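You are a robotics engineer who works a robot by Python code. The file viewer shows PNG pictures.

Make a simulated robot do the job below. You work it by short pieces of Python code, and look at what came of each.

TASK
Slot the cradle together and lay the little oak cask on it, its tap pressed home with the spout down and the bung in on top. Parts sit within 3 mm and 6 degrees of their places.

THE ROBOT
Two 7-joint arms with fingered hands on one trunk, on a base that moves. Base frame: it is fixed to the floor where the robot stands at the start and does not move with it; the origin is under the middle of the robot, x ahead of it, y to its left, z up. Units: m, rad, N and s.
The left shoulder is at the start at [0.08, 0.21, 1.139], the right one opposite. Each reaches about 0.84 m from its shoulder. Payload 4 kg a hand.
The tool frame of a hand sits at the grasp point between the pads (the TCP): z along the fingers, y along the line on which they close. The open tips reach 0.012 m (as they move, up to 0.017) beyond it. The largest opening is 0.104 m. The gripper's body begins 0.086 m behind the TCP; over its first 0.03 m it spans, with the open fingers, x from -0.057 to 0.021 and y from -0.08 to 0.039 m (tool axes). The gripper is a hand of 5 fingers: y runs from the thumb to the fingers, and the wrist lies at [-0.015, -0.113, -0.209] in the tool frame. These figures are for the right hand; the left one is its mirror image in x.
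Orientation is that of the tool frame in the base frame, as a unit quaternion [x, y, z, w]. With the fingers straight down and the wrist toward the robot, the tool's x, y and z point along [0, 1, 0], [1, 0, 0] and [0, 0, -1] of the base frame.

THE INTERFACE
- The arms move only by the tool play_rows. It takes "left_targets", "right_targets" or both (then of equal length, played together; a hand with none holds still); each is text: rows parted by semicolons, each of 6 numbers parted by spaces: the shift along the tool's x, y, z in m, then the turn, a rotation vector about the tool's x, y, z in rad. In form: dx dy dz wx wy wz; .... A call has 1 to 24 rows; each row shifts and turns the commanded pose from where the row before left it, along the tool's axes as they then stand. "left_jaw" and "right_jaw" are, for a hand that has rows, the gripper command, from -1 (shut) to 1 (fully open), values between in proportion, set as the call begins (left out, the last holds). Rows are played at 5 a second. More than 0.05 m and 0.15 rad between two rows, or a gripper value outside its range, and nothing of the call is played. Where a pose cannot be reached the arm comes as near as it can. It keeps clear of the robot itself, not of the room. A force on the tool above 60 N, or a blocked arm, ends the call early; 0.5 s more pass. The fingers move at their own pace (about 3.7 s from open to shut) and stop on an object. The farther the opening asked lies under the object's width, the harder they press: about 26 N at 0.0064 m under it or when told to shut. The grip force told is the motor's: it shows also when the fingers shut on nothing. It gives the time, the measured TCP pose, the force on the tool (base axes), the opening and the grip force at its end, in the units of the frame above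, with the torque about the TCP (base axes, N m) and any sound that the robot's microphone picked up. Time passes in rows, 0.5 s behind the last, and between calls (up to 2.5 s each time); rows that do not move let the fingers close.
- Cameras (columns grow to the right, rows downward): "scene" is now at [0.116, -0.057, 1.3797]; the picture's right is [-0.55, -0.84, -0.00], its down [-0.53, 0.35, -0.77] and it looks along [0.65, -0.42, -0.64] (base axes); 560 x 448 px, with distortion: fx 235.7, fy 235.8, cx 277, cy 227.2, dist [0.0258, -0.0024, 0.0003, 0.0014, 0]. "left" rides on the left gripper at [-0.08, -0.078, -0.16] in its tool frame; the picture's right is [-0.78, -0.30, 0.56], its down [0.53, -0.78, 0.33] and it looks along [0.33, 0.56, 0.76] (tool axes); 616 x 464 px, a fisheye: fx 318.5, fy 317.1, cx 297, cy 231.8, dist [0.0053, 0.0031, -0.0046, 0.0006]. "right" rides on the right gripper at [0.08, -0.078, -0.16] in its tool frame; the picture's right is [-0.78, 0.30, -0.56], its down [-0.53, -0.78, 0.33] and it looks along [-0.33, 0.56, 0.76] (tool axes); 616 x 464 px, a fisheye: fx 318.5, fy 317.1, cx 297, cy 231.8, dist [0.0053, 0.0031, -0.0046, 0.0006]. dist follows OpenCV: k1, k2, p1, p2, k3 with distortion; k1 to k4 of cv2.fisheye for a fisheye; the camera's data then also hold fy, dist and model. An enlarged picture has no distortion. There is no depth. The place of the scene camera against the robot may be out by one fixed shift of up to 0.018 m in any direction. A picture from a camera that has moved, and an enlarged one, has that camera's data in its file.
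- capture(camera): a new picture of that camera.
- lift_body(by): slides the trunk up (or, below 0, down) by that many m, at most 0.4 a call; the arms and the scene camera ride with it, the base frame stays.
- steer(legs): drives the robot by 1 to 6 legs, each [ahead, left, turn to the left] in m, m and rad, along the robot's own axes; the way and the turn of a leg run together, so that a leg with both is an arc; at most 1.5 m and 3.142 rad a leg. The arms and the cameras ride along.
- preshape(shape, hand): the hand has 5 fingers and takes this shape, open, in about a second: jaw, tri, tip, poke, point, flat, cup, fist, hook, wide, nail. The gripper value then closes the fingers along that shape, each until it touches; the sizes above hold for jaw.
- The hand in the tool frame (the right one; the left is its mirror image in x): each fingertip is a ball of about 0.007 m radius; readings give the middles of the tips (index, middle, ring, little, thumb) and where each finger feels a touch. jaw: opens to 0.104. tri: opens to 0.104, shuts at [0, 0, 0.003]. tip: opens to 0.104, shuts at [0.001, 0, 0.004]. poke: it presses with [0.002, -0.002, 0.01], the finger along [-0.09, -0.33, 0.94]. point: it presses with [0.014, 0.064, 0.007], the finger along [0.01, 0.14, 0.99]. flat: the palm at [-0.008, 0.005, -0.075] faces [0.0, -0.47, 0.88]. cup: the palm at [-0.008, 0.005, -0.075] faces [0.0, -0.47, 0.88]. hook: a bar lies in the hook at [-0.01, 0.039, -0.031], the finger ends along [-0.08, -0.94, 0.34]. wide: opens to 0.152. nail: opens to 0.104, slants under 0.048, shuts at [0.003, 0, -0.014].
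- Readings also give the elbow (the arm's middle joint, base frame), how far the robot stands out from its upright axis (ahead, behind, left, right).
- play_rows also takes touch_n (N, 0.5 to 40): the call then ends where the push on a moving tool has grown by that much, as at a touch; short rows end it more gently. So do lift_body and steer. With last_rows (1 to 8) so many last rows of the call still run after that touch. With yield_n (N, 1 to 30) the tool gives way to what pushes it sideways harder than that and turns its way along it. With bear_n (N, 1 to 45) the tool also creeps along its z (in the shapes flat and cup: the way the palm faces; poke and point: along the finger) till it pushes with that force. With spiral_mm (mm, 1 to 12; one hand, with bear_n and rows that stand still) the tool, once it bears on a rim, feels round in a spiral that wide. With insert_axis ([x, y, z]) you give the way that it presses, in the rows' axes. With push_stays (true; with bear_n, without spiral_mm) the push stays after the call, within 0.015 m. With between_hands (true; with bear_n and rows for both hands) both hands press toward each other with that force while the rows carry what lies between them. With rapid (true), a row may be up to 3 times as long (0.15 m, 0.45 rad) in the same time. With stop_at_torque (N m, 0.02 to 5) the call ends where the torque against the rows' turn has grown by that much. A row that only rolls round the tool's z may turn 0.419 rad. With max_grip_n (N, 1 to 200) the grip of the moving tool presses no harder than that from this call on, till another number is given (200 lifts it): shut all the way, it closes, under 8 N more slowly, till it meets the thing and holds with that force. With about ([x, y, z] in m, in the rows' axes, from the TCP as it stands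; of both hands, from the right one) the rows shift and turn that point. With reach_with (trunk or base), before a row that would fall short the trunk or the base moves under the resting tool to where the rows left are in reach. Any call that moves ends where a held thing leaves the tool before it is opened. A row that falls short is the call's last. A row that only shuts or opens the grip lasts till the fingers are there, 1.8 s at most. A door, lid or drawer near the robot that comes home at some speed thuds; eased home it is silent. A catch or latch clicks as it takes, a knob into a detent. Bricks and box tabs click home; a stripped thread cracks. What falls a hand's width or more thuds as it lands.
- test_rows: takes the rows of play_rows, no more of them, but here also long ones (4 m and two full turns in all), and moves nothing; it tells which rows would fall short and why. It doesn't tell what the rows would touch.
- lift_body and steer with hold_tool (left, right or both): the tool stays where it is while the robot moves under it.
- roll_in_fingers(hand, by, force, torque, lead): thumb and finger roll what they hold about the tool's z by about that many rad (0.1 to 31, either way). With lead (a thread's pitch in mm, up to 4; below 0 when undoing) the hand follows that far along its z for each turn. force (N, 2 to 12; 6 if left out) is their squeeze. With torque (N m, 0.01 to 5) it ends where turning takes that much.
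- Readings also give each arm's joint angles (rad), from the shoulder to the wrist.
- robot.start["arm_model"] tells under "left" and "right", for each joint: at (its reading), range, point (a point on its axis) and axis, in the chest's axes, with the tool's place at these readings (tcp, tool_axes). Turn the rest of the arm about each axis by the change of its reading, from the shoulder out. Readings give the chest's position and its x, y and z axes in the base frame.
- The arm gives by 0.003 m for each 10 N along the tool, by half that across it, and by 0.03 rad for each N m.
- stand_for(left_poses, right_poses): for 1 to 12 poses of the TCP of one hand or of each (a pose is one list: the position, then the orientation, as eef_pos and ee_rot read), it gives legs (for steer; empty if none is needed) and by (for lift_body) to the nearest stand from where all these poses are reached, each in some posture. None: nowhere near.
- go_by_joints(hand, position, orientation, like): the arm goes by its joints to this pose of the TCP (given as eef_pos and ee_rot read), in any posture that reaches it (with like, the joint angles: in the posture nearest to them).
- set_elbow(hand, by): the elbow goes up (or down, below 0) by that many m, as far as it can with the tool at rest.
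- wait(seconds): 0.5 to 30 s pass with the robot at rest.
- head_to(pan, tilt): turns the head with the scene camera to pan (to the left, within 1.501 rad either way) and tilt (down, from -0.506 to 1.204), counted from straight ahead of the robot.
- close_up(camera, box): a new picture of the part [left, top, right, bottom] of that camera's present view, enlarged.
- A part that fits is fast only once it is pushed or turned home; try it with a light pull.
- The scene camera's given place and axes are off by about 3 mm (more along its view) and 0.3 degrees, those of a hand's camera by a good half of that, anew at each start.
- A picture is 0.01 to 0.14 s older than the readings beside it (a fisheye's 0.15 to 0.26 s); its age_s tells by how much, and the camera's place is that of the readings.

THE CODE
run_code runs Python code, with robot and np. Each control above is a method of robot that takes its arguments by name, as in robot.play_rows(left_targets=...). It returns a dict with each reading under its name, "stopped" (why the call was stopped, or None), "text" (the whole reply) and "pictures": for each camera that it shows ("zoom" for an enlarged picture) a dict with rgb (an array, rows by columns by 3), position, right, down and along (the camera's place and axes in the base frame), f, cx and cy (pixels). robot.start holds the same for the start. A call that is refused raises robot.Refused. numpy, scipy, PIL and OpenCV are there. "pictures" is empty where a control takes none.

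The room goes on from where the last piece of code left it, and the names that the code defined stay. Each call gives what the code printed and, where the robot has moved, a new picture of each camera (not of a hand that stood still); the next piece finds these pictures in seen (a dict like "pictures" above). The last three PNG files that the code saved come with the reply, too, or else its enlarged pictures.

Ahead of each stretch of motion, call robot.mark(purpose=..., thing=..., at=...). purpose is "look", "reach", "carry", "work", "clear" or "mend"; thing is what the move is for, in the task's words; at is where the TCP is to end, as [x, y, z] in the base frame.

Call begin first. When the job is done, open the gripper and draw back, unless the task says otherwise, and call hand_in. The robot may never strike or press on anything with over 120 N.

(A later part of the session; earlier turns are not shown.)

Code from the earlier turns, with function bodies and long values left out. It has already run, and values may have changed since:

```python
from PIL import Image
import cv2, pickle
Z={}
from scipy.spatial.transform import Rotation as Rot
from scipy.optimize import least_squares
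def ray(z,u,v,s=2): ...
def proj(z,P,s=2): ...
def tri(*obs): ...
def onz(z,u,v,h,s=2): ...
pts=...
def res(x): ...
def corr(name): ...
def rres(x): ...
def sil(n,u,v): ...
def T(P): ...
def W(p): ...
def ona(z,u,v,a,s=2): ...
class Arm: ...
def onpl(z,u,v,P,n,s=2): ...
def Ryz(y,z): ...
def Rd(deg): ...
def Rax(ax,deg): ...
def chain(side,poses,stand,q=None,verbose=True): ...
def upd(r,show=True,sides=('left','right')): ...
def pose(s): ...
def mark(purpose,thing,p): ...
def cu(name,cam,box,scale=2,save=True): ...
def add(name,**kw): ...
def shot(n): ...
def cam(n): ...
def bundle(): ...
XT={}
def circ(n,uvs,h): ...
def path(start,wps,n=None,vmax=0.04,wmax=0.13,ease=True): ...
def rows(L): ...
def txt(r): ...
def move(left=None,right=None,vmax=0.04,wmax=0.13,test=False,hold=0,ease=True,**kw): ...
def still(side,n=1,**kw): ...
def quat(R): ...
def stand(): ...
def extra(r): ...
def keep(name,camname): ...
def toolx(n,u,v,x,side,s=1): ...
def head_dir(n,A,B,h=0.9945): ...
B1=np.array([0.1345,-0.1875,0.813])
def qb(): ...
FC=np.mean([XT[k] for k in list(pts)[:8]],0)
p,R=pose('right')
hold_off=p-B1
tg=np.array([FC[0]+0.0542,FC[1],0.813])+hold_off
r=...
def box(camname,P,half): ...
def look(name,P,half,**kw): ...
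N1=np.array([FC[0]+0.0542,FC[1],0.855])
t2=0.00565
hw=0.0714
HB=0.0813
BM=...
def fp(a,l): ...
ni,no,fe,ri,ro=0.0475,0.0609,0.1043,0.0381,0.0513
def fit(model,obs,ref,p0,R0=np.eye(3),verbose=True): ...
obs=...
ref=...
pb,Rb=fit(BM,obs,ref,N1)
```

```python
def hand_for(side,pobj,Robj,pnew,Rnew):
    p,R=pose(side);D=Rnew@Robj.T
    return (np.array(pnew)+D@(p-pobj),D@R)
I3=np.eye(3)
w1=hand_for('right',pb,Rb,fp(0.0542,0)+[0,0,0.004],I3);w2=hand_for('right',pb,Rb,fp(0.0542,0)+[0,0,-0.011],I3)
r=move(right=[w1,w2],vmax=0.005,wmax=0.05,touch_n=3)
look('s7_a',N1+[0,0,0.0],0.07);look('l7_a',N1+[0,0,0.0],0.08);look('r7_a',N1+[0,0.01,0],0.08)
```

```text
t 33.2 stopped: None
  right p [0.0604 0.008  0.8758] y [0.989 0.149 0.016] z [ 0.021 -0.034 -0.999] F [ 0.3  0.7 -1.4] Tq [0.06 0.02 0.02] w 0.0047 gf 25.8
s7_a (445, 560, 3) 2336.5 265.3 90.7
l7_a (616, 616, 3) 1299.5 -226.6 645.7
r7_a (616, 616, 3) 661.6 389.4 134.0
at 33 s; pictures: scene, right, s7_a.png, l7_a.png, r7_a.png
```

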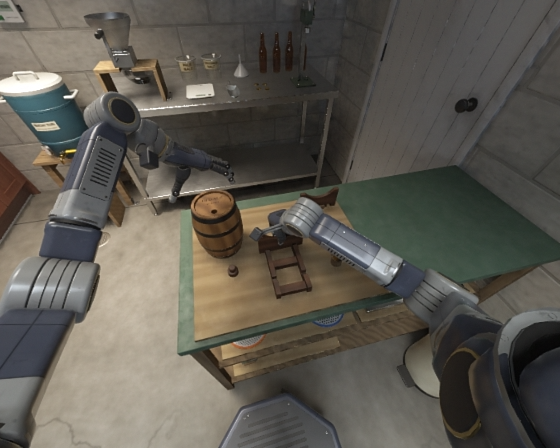

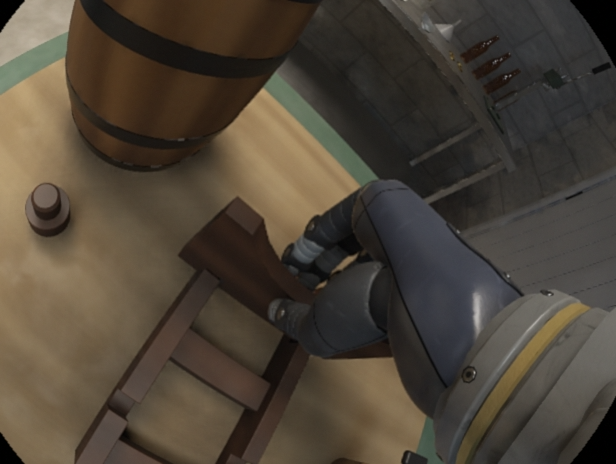

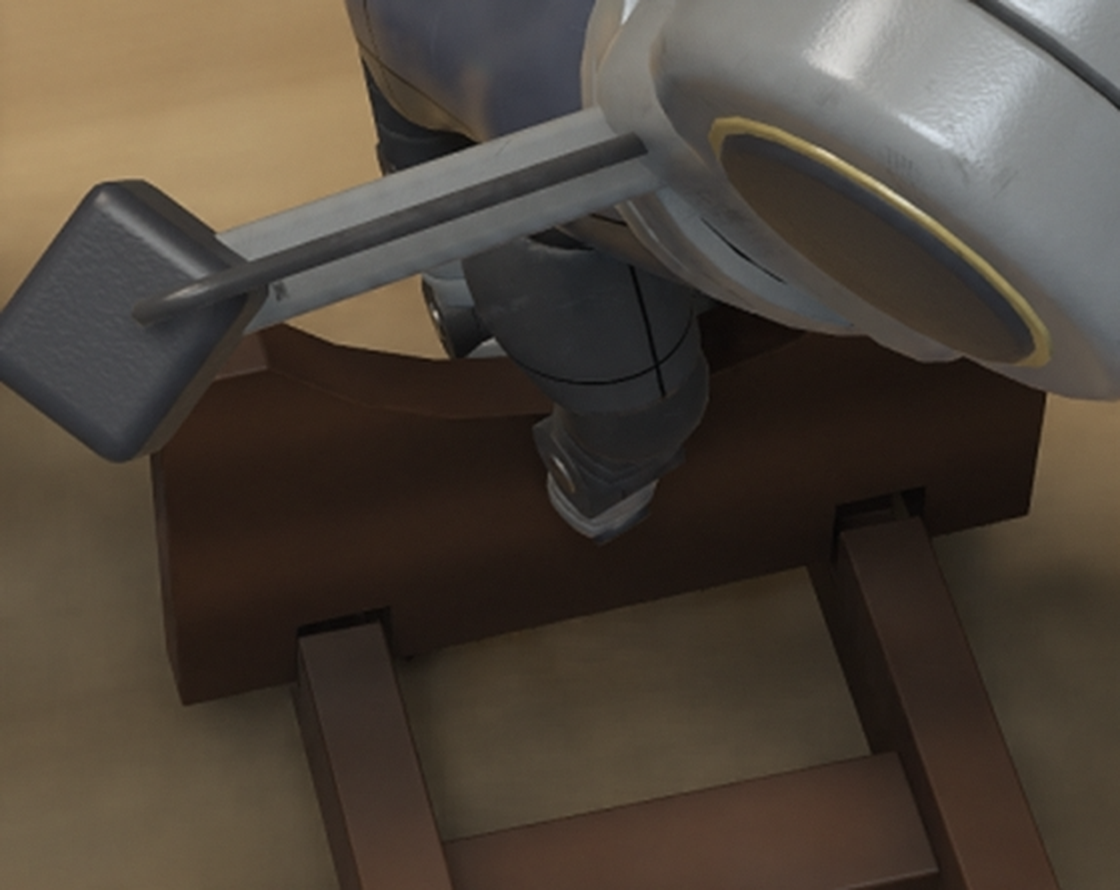

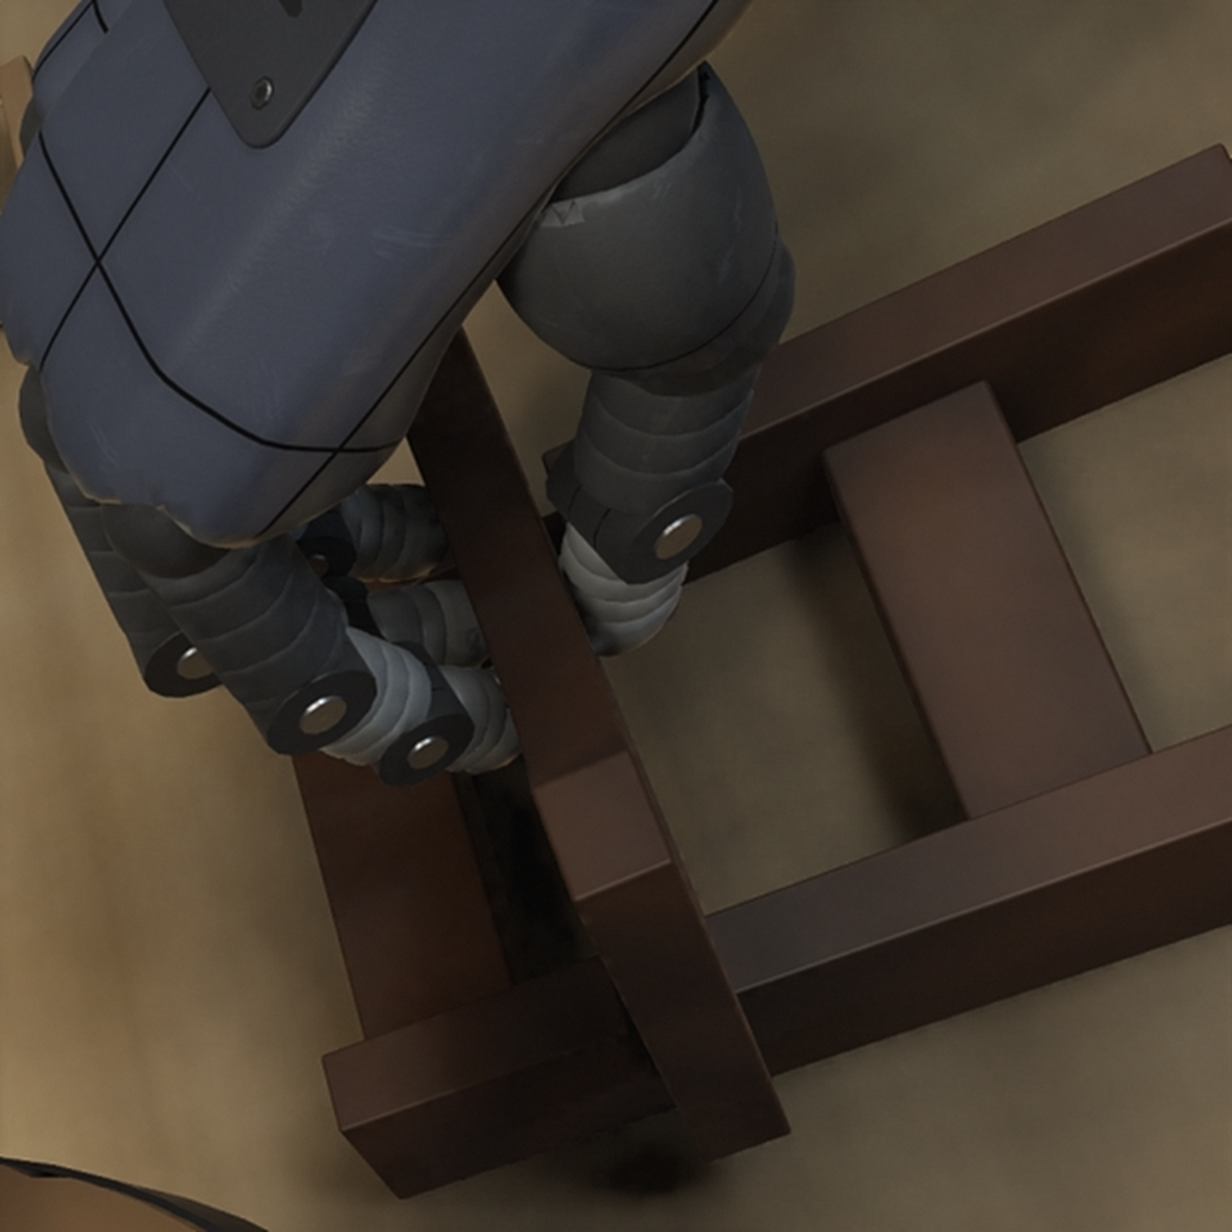

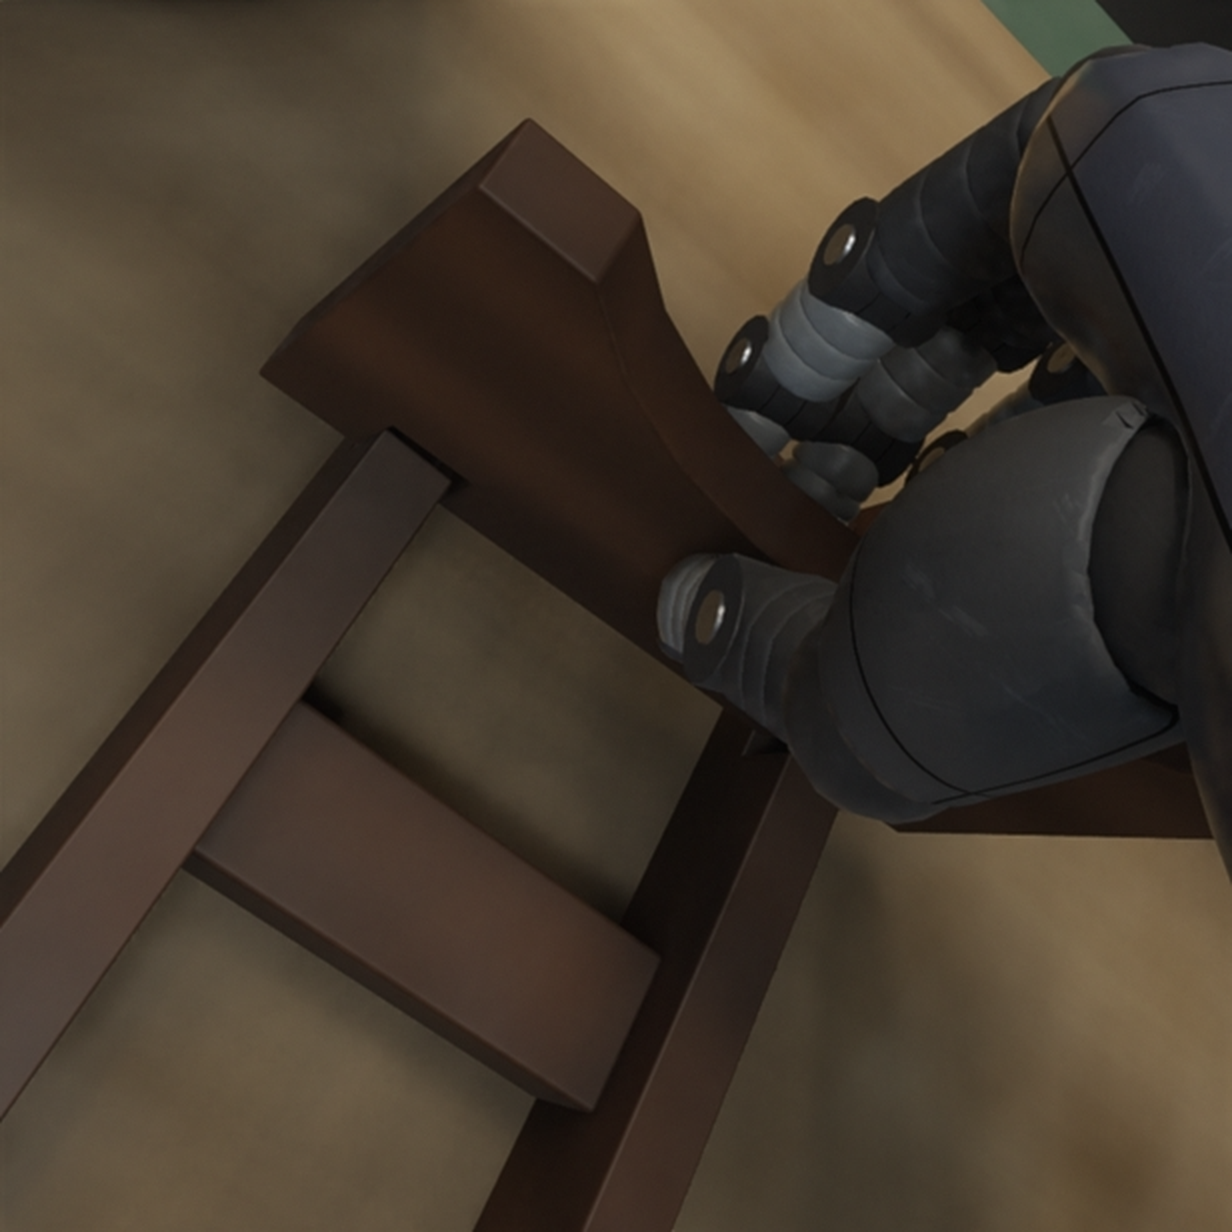

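```python
obs={'s7_a':dict(FBL=(183,706),FBR=(1029,513),FHL=(268,369)),
'l7_a':dict(FTL=(672,860),BTL=(579,899),FHL=(625,751),BHL=(533,791),FBL=(791,1132)),
'r7_a':dict(FBL=(259,373),FTL=(479,187),BTL=(528,118),FHL=(598,284),BHL=(640,213),FBR=(897,831))}
ref={'s7_a':[(fp(ni,ro),(298,638)),(fp(ni,ri),(380,622)),(fp(ni,-ro),(919,516)),(fp(ni,-ri),(840,532))],
'l7_a':[(fp(fe,ri),(322,1057)),(fp(fe,ro),(340,1131)),(fp(-ni,-ro),(1220,143))],
'r7_a':[(fp(ni,ro),(388,429)),(fp(ni,ri),(452,481))]}
pb,Rb=fit(BM,obs,ref,N1);print('rel to notch',pb-fp(0.0542,0))
```

```text
pos [0.059  0.0009 0.8316] rot deg [ 0.57 -1.26  2.48] rms 0.83 max 1.95 
 [[ 0.4 -0.2 -1.3  0.2 -0.2  3.6]
 [ 0.1 -0.3 -0.8 -1.   0.8  0.7]
 [-1.6 -0.   1.7  0.7  0.9 -2.7]]
rel to notch [ 0.0004 -0.0003 -0.0099]
at 33 s; pictures: none, as the robot has not moved
```

```python
w1=hand_for('right',pb,Rb,fp(0.0542,0)+[0,0,-0.0115],I3);w2=hand_for('right',pb,Rb,fp(0.0542,0)+[0,0,-0.0315],I3)
mark('work','the first cradle board',w2[0])
r=move(right=[w1,w2],vmax=0.003,wmax=0.025,touch_n=6);extra(r)
look('s8_a',N1+[0,0,-0.01],0.07);look('l8_a',N1+[0,0,0.0],0.08);look('r8_a',N1+[0,0.01,0],0.08)
```

```text
t 35.2 stopped: stopped in row 7 (right hand): the force on the tool changed by as much as was asked; the commanded pose now lies on the row's line, as far along as the tool got
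  right p [0.0604 0.0082 0.8716] y [ 0.995  0.104 -0.005] z [-0.001 -0.042 -0.999] F [-0.6 -0.7 -0.9] Tq [-0.01  0.02  0.03] w 0.0037 gf 26.3
left_shape: wide
left_fingertips: [[-0.0064, 0.0754, -0.0084], [0.0109, 0.0785, -0.0081], [0.0288, 0.0775, -0.012], [0.0447, 0.0738, -0.033], [-0.001, -0.0778, -0.0104]]
left_joint angles: [0.129, 1.295, -0.579, 0.831, 1.131, -1.59, -0.86]
right_shape: jaw
right_fingertips: [[0.0081, 0.0079, 0.0038], [-0.011, 0.007, 0.0031], [-0.0275, 0.006, 0.0002], [-0.0419, 0.0042, -0.0134], [0.0001, -0.0126, 0.0028]]
right_touch: [[0.0088, 0.0039, 0.0045], [-0.0102, 0.002, 0.0028], [-0.0266, 0.0009, -0.0004], [-0.0408, -0.0014, -0.013], [-0.0008, -0.0094, 0.0031]]
right_joint angles: [0.661, 0.841, -1.325, 1.566, 0.408, -1.25, 0.654]
right joints allow a turn about the tool's z of: [1.92, -2.269]
stopped in row 7 (right hand): the force on the tool changed by as much as was asked; the commanded pose now lies on the row's line, as far along as the tool got
s8_a (445, 560, 3) 2391.6 270.2 72.7
l8_a (616, 616, 3) 1297.1 -230.8 645.7
r8_a (616, 616, 3) 651.3 385.7 138.9
at 35 s; pictures: scene, right, s8_a.png, l8_a.png, r8_a.png
```

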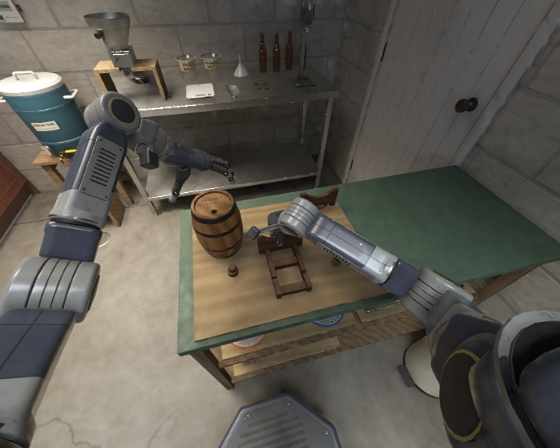

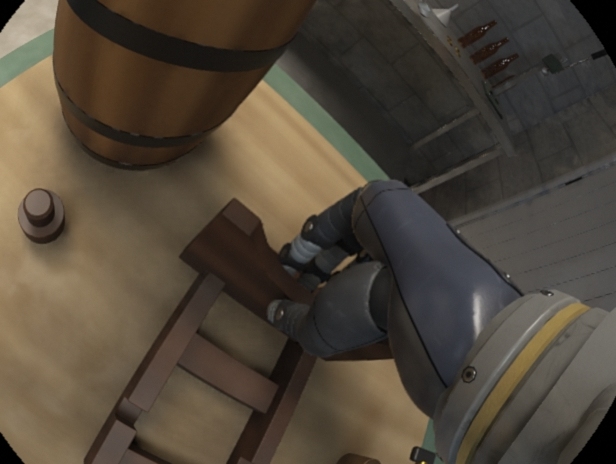

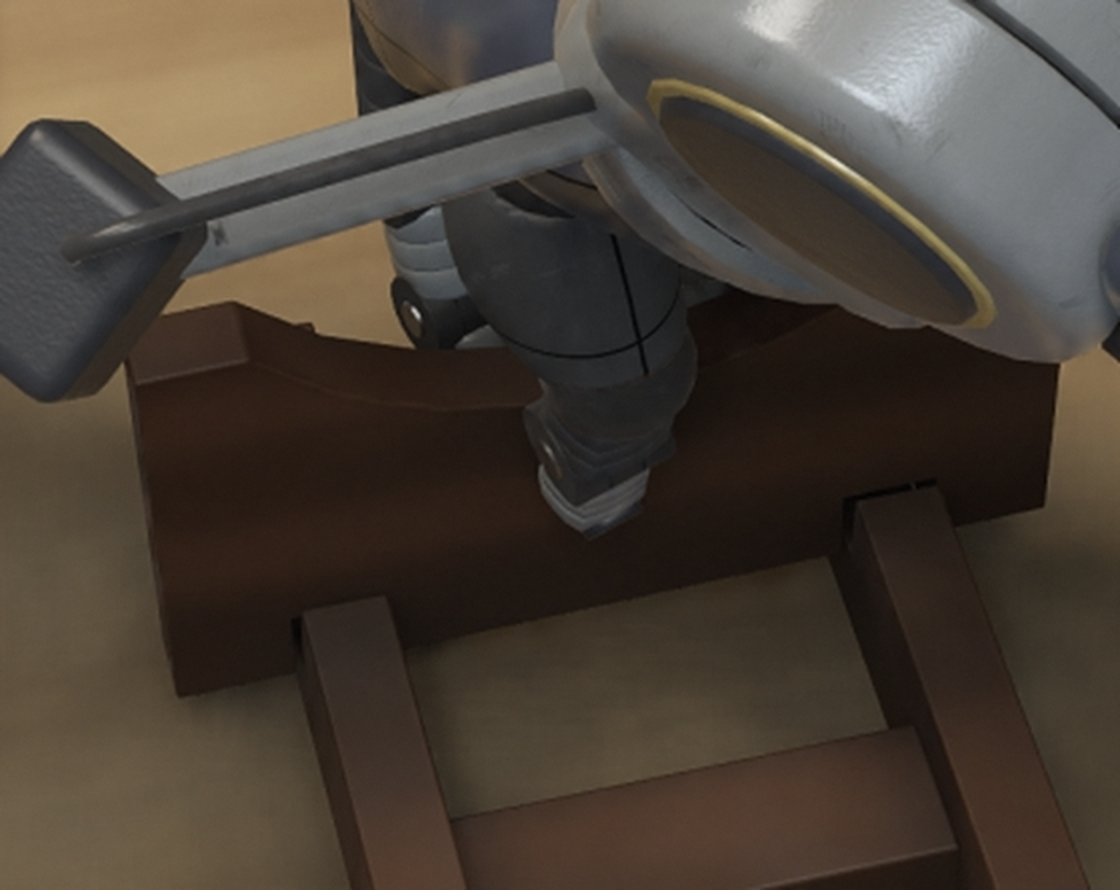

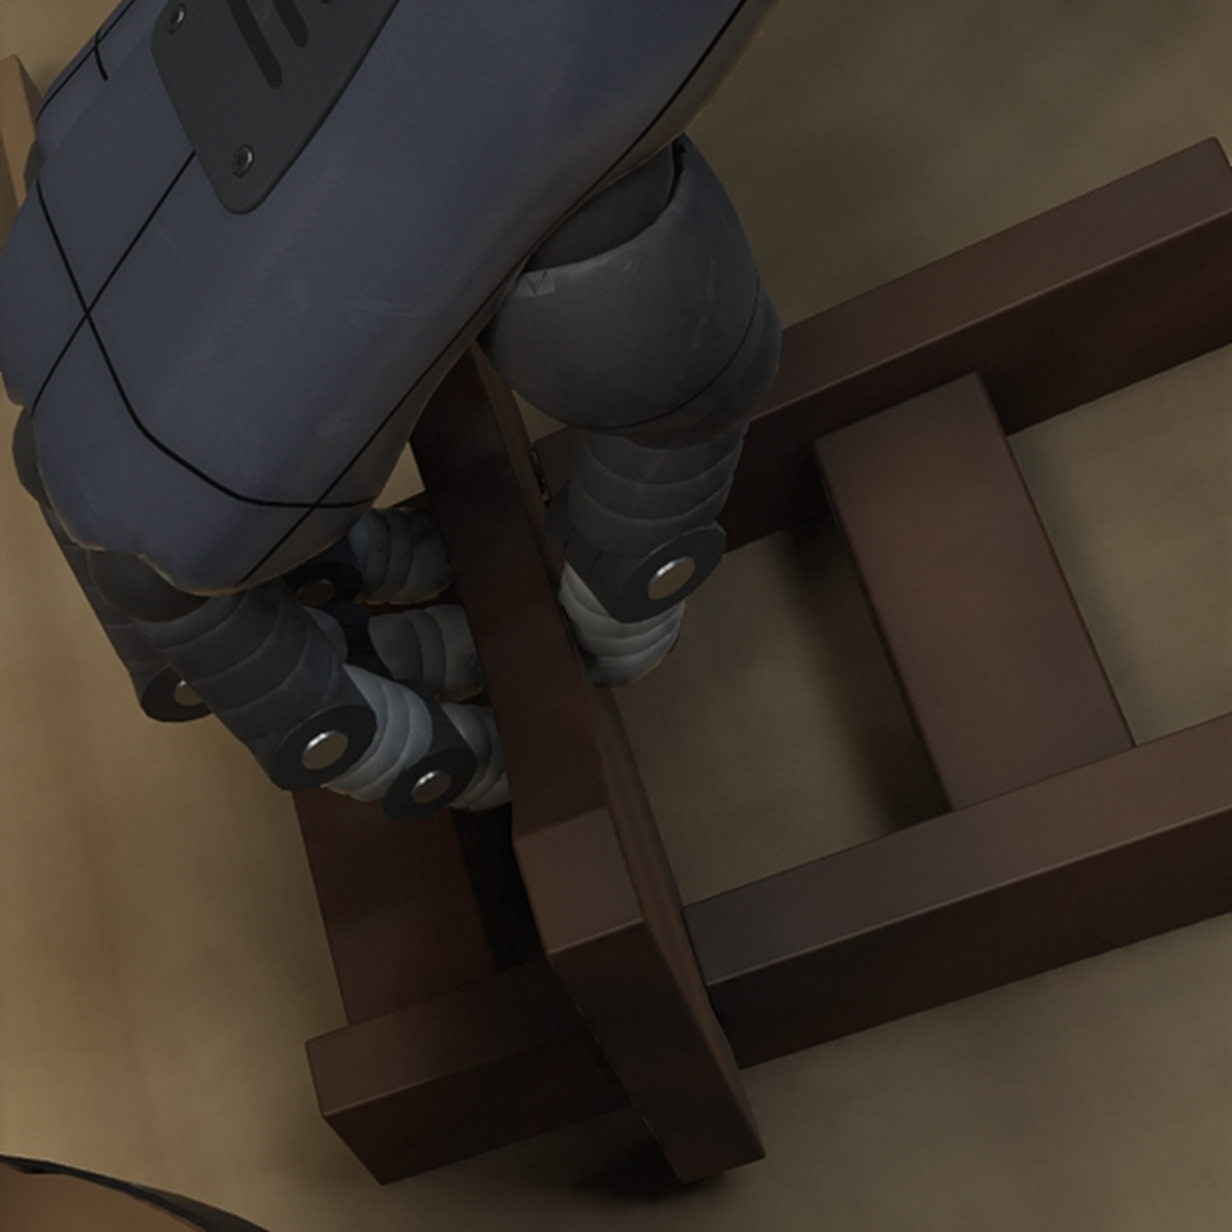

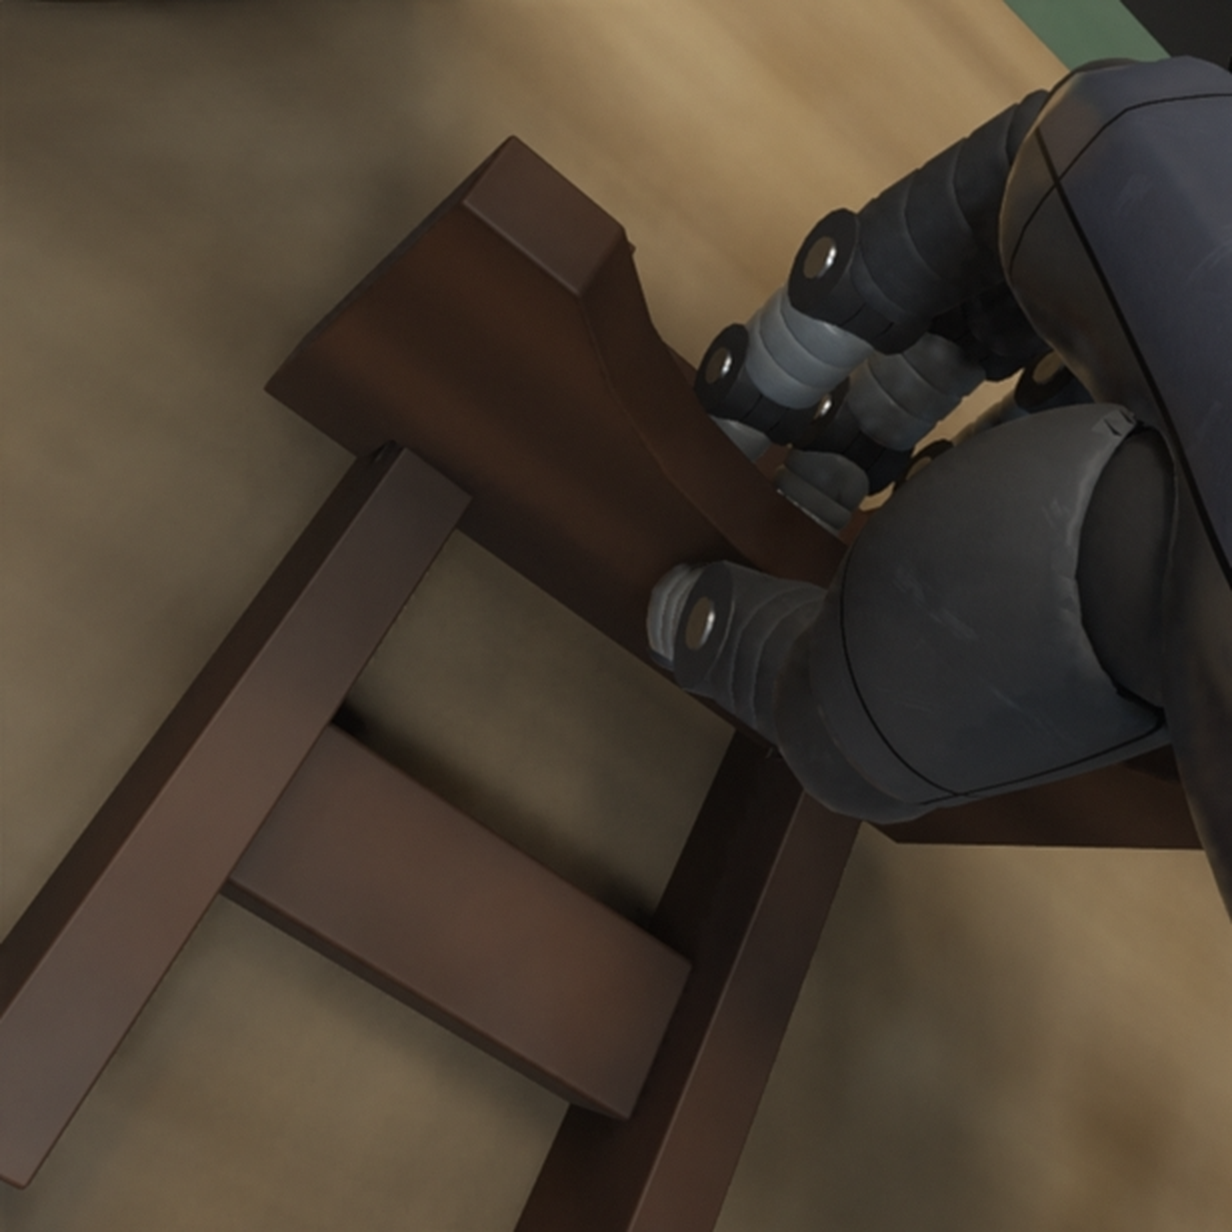

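```python
obs={'s8_a':dict(FBL=(178,697),FBR=(1045,505),FHL=(250,361),BHL=(234,300),FTL=(134,384)),
'l8_a':dict(FTL=(644,919),BTL=(551,954),FHL=(604,805),BHL=(512,840),FBL=(765,1156),BBL=(684,1183)),
'r8_a':dict(FBL=(263,388),FTL=(461,204),BTL=(513,135),FHL=(578,297),BHL=(623,229),FBR=(897,842))}
ref={'s8_a':[(fp(ni,ro),(301,612)),(fp(ni,ri),(385,596)),(fp(ni,-ro),(938,487)),(fp(ni,-ri),(857,503))],
'l8_a':[(fp(fe,ri),(305,1042)),(fp(fe,ro),(323,1117)),(fp(-ni,-ro),(1213,137)),(fp(ni,ro),(706,985)),(fp(ni,ri),(683,909))],
'r8_a':[(fp(ni,ro),(406,447)),(fp(ni,ri),(472,497)),(fp(-ni,ri),(24,1190))]}
pb,Rb=fit(BM,obs,ref,N1);print('rel to notch',pb-fp(0.0542,0))
for l in (0.0447,-0.0447): print(pb+Rb@[0,l,0.0145]-fp(0.0542,l))
```

```text
pos [0.0592 0.0014 0.8255] rot deg [-1.26 -0.64  0.21] rms 1.05 max 3.64 
 [[ 0.6  0.2 -0.8  1.   0.2  1.8]
 [-0.7  0.5 -1.5  1.8  2.3  7.3]
 [-0.5  1.6 -2.   1.2  1.8  5.5]]
rel to notch [ 0.0006  0.0001 -0.016 ]
[ 0.0003  0.0004 -0.0025]
[ 0.0006  0.0004 -0.0006]
at 35 s; pictures: none, as the robot has not moved
```

```python
p,R=pose('right');D=Rax([0,0,1],-0.7)
r=move(right=[(p+[-0.0005,0,-0.0003],D@R),(p+[-0.0006,0,-0.003],D@R),(p+[-0.0006,0,-0.017],Rax([1,0,0],1.0)@D@R)],vmax=0.0025,wmax=0.008,touch_n=8);extra(r)
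look('s9_a',N1+[0,0,-0.01],0.07);look('l9_a',N1+[-0.04,0,0.0],0.13)
```

```text
t 37.0 stopped: stopped in row 6 (right hand): the force on the tool changed by as much as was asked; the commanded pose now lies on the row's line, as far along as the tool got
  right p [0.0603 0.0104 0.87  ] y [ 0.995  0.096 -0.003] z [ 0.001 -0.039 -0.999] F [-0.3  0.6  1.5] Tq [-0.02 -0.01  0.03] w 0.0042 gf 25.8
left_shape: wide
left_fingertips: [[-0.0064, 0.0754, -0.0084], [0.0109, 0.0785, -0.0081], [0.0288, 0.0775, -0.012], [0.0447, 0.0738, -0.033], [-0.001, -0.0778, -0.0104]]
left_joint angles: [0.129, 1.295, -0.581, 0.829, 1.131, -1.588, -0.86]
right_shape: jaw
right_fingertips: [[0.0053, 0.0083, 0.0032], [-0.0099, 0.0074, 0.0035], [-0.0276, 0.0046, 0.0004], [-0.0419, 0.0042, -0.0134], [0.0017, -0.0127, 0.0026]]
right_touch: [[0.0048, 0.005, 0.0033], [-0.01, 0.0033, 0.0032], [-0.027, 0.0007, -0.0004], -, [0.0, -0.0076, 0.0025]]
right_joint angles: [0.658, 0.833, -1.321, 1.564, 0.396, -1.253, 0.661]
right joints allow a turn about the tool's z of: [1.92, -2.443]
stopped in row 6 (right hand): the force on the tool changed by as much as was asked; the commanded pose now lies on the row's line, as far along as the tool got
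s9_a (445, 560, 3) 2391.6 270.2 72.7
l9_a (616, 616, 3) 654.1 -95.5 553.0
at 37 s; pictures: scene, s9_a.png, l9_a.png
```

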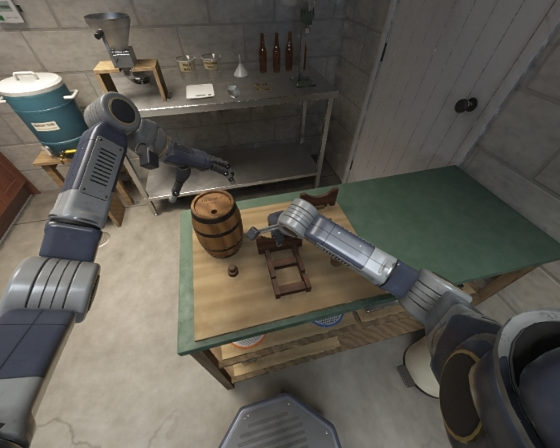

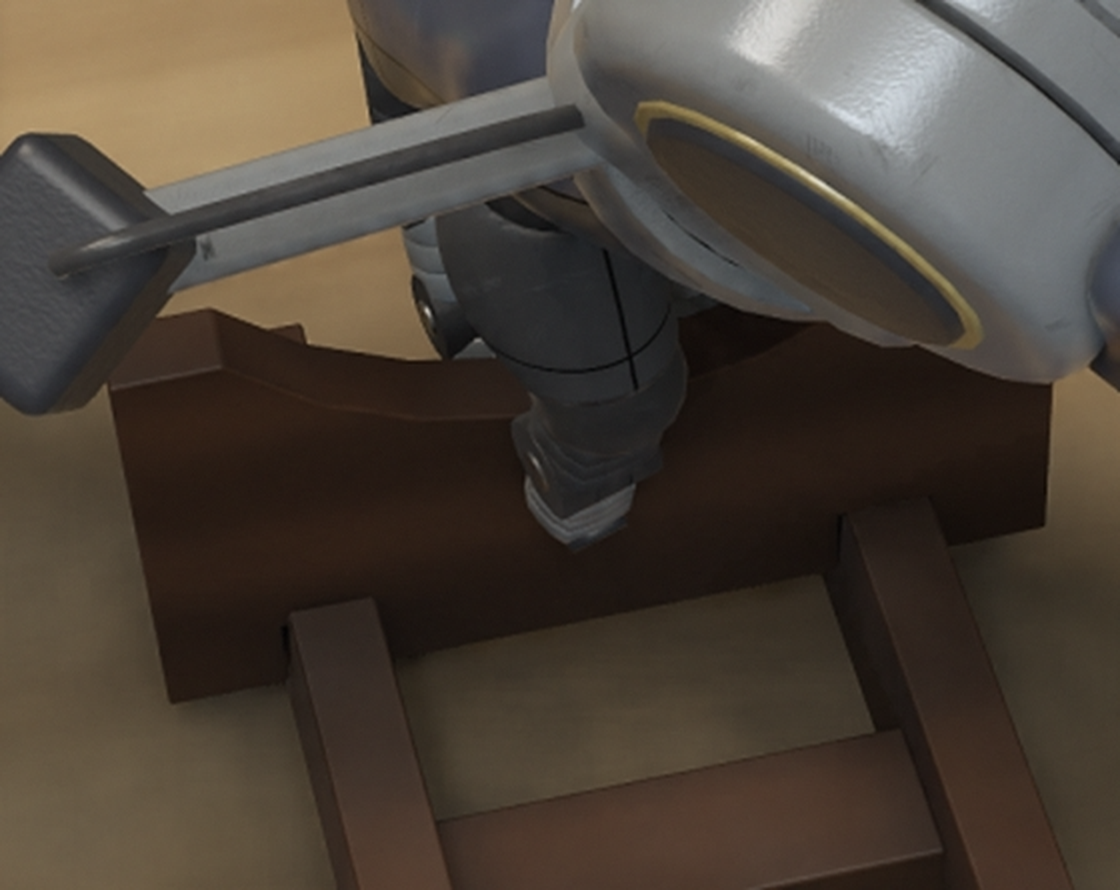

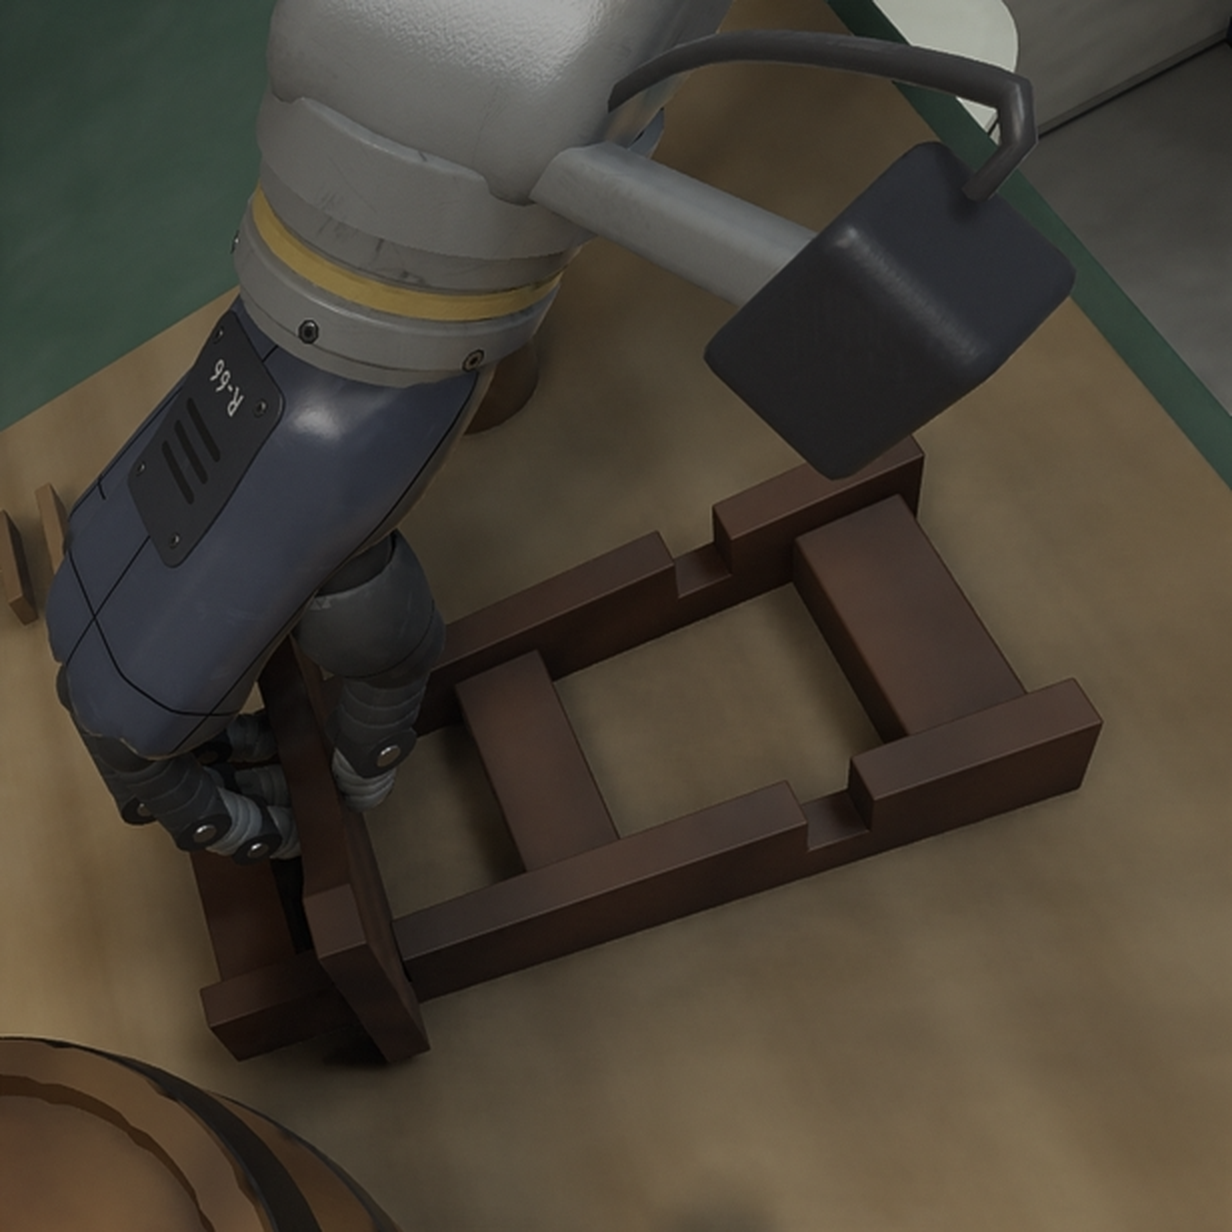

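```python
p,R=pose('right')
r=move(right=[(p+[0,0,-0.018],R)],vmax=0.002,touch_n=24);extra(r)
look('s10_a',N1+[0,0,-0.01],0.07);look('l10_a',N1+[0,0,0.0],0.08)
```

```text
t 39.4 stopped: None
  right p [0.0598 0.0089 0.8637] y [0.995 0.1   0.008] z [ 0.012 -0.041 -0.999] F [-2.1  0.6 21.6] Tq [-0.06  0.08  0.13] w 0.0045 gf 25.9
left_shape: wide
left_fingertips: [[-0.0064, 0.0754, -0.0084], [0.0109, 0.0785, -0.0081], [0.0288, 0.0775, -0.012], [0.0447, 0.0738, -0.033], [-0.001, -0.0778, -0.0104]]
left_joint angles: [0.127, 1.297, -0.581, 0.819, 1.131, -1.587, -0.866]
right_shape: jaw
right_fingertips: [[0.0014, 0.0091, 0.0028], [-0.0108, 0.0067, 0.0032], [-0.0275, 0.0052, 0.0004], [-0.0419, 0.0042, -0.0134], [0.0007, -0.0117, 0.0028]]
right_touch: [[0.0019, 0.0051, 0.003], [-0.0097, 0.0028, 0.0033], [-0.0261, 0.0, 0.0001], -, [-0.0002, -0.0083, 0.0034]]
right_joint angles: [0.66, 0.815, -1.328, 1.546, 0.375, -1.22, 0.653]
right joints allow a turn about the tool's z of: [2.094, -2.269]
s10_a (445, 560, 3) 2391.6 264.9 72.7
l10_a (616, 616, 3) 1297.1 -230.8 647.7
at 39 s; pictures: scene, right, s10_a.png, l10_a.png
```

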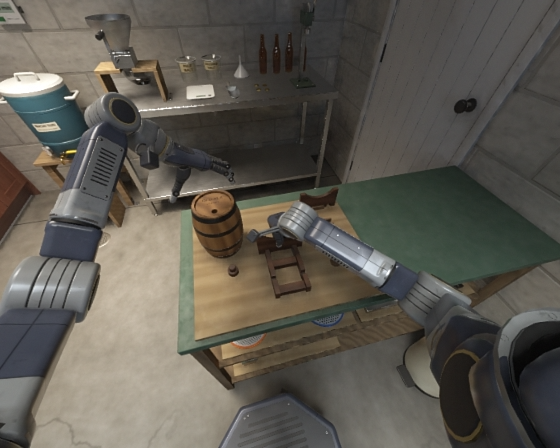

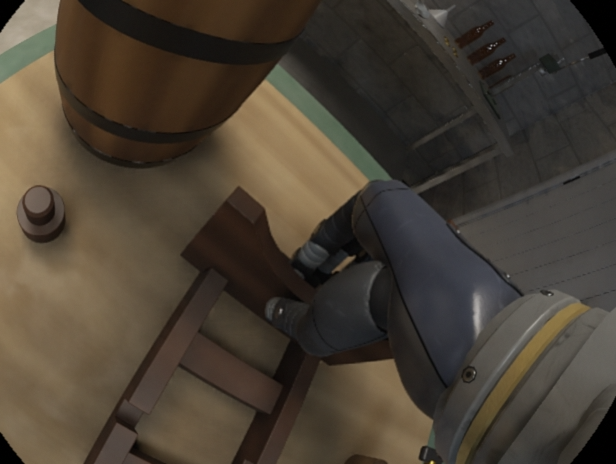

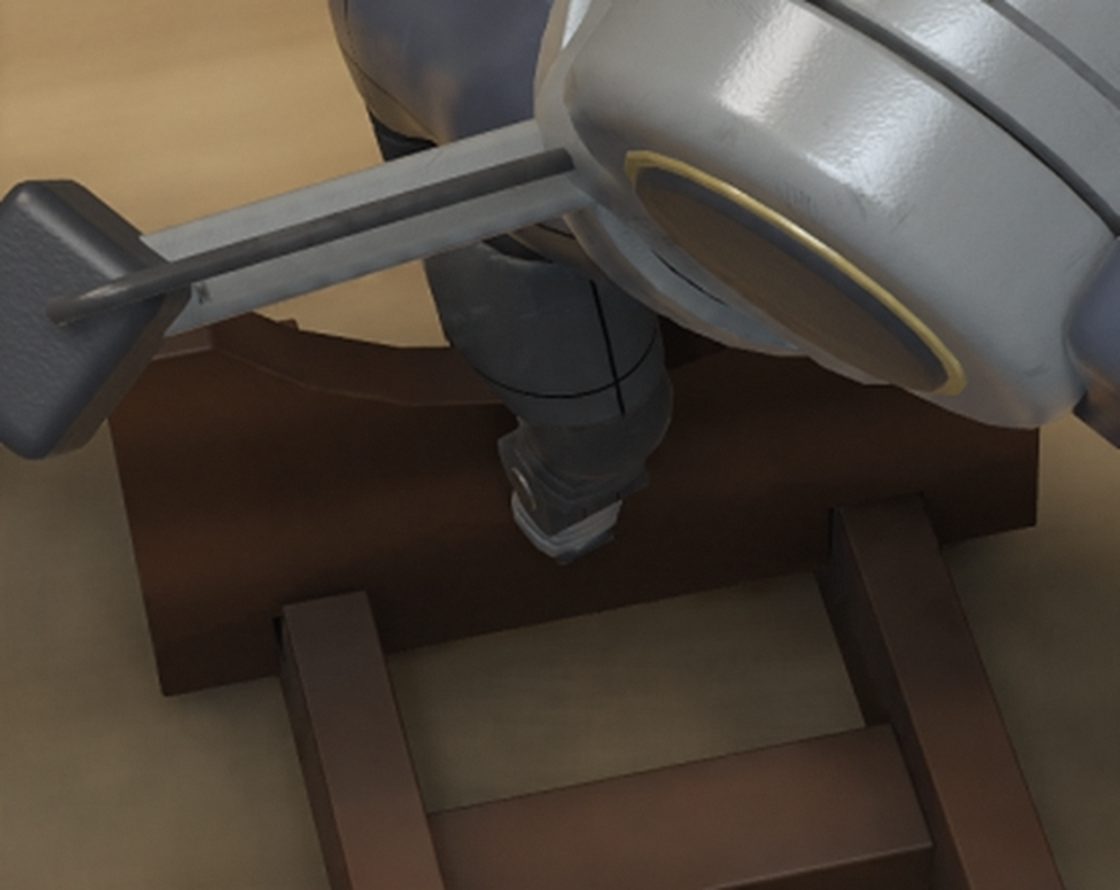

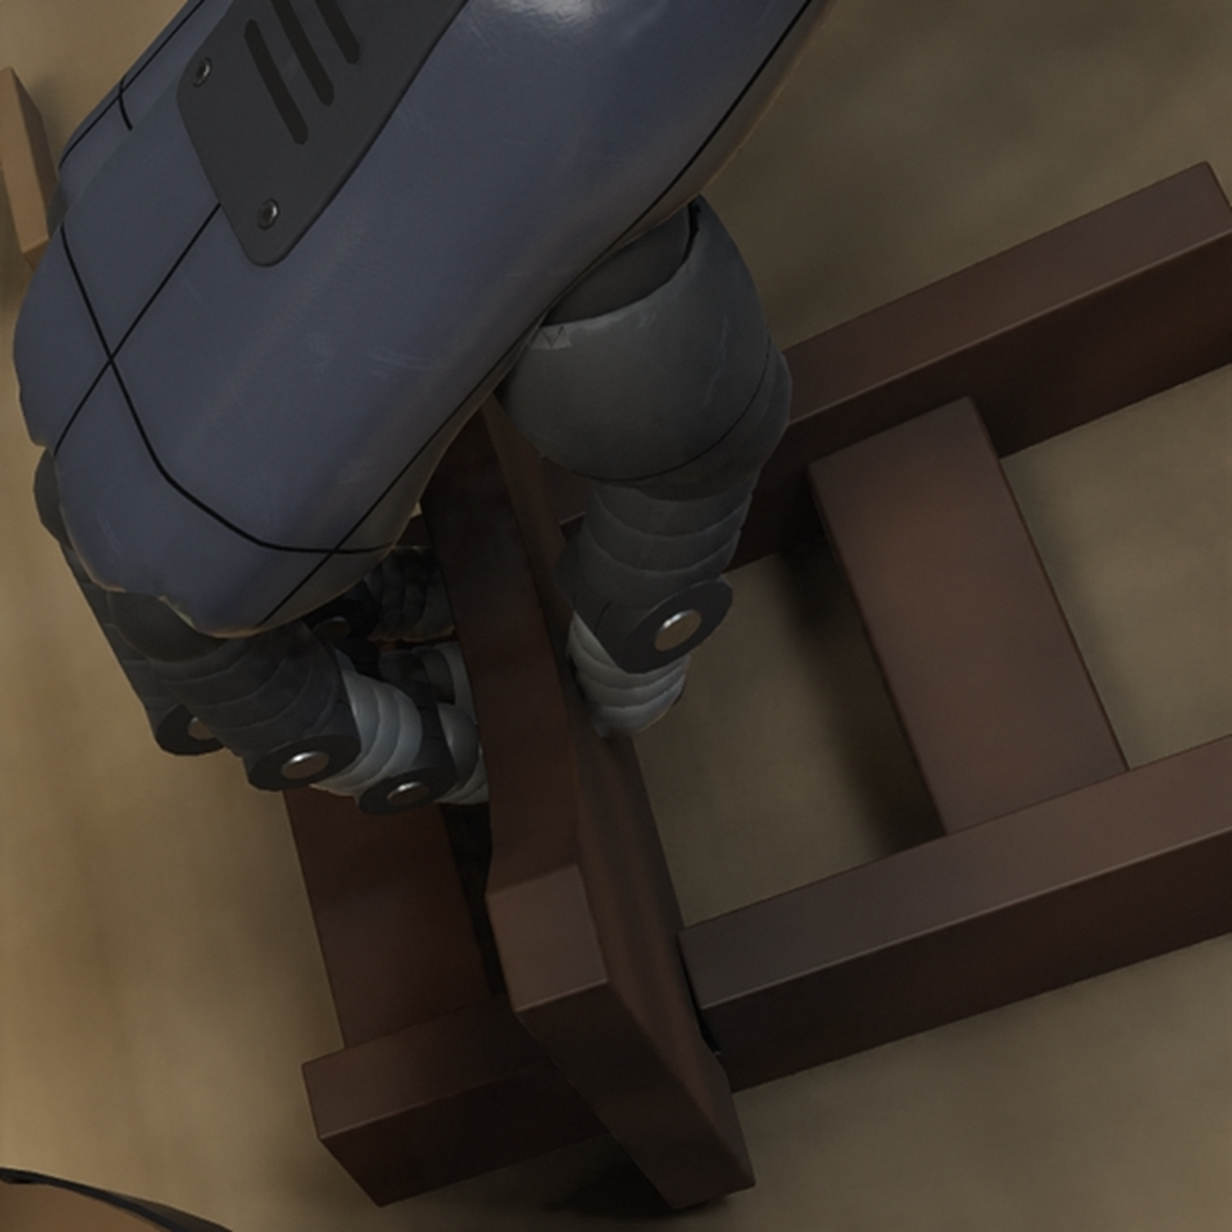

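```python
def bright(n,gam=0.55,s=2):
    im=Image.fromarray((255*(Z[n]['rgb']/255.)**gam).astype(np.uint8));im.resize((im.width*s,im.height*s),Image.LANCZOS).save(n+'.png')
look('l10_b',fp(0.054,0.05)+[0,0,-0.005],0.03);look('r10_b',fp(0.05,0.045)+[0,0,-0.005],0.028);look('s10_b',fp(0.05,0.0)+[0,0,-0.005],0.05)
for n in('l10_b','r10_b','s10_b'): bright(n)
obs={'s10_a':dict(FBL=(164,696),FBR=(1036,524),FHL=(211,347)),
'l10_a':dict(FTL=(607,982),BTL=(513,1012),FHL=(577,863),BHL=(486,894),FBL=(755,1185),BBL=(673,1209))}
ref={'s10_a':[(fp(ni,ro),(282,606)),(fp(ni,ri),(366,590)),(fp(ni,-ro),(921,493)),(fp(ni,-ri),(838,508))],
'l10_a':[(fp(fe,ri),(301,1064)),(fp(fe,ro),(318,1139)),(fp(-ni,-ro),(1206,161)),(fp(ni,ro),(700,1009)),(fp(ni,ri),(678,932))]}
pb,Rb=fit(BM,obs,ref,N1);print('rel to notch',pb-fp(0.0542,0))
for l in (0.0447,-0.0447): print(pb+Rb@[0,l,0.0145]-fp(0.0542,l))
```

```text
l10_b (616, 616, 3) 2297.9 -697.8 569.6
r10_b (616, 616, 3) 2018.7 826.0 31.8
s10_b (445, 560, 3) 3396.3 258.7 -26.5
pos [0.057  0.0012 0.8258] rot deg [-3.16  1.8  -2.42] rms 1.43 max 3.39 
 [[ 0.3 -0.2 -0.7 -2.4  1.2  5.1]
 [-2.8 -1.  -2.2 -0.1  4.4  6. ]]
rel to notch [-0.0015 -0.0001 -0.0157]
[ 0.0008  0.0006 -0.0037]
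[-0.0029  0.0008  0.0013]
at 39 s; pictures: l10_b.png, r10_b.png, s10_b.png
```

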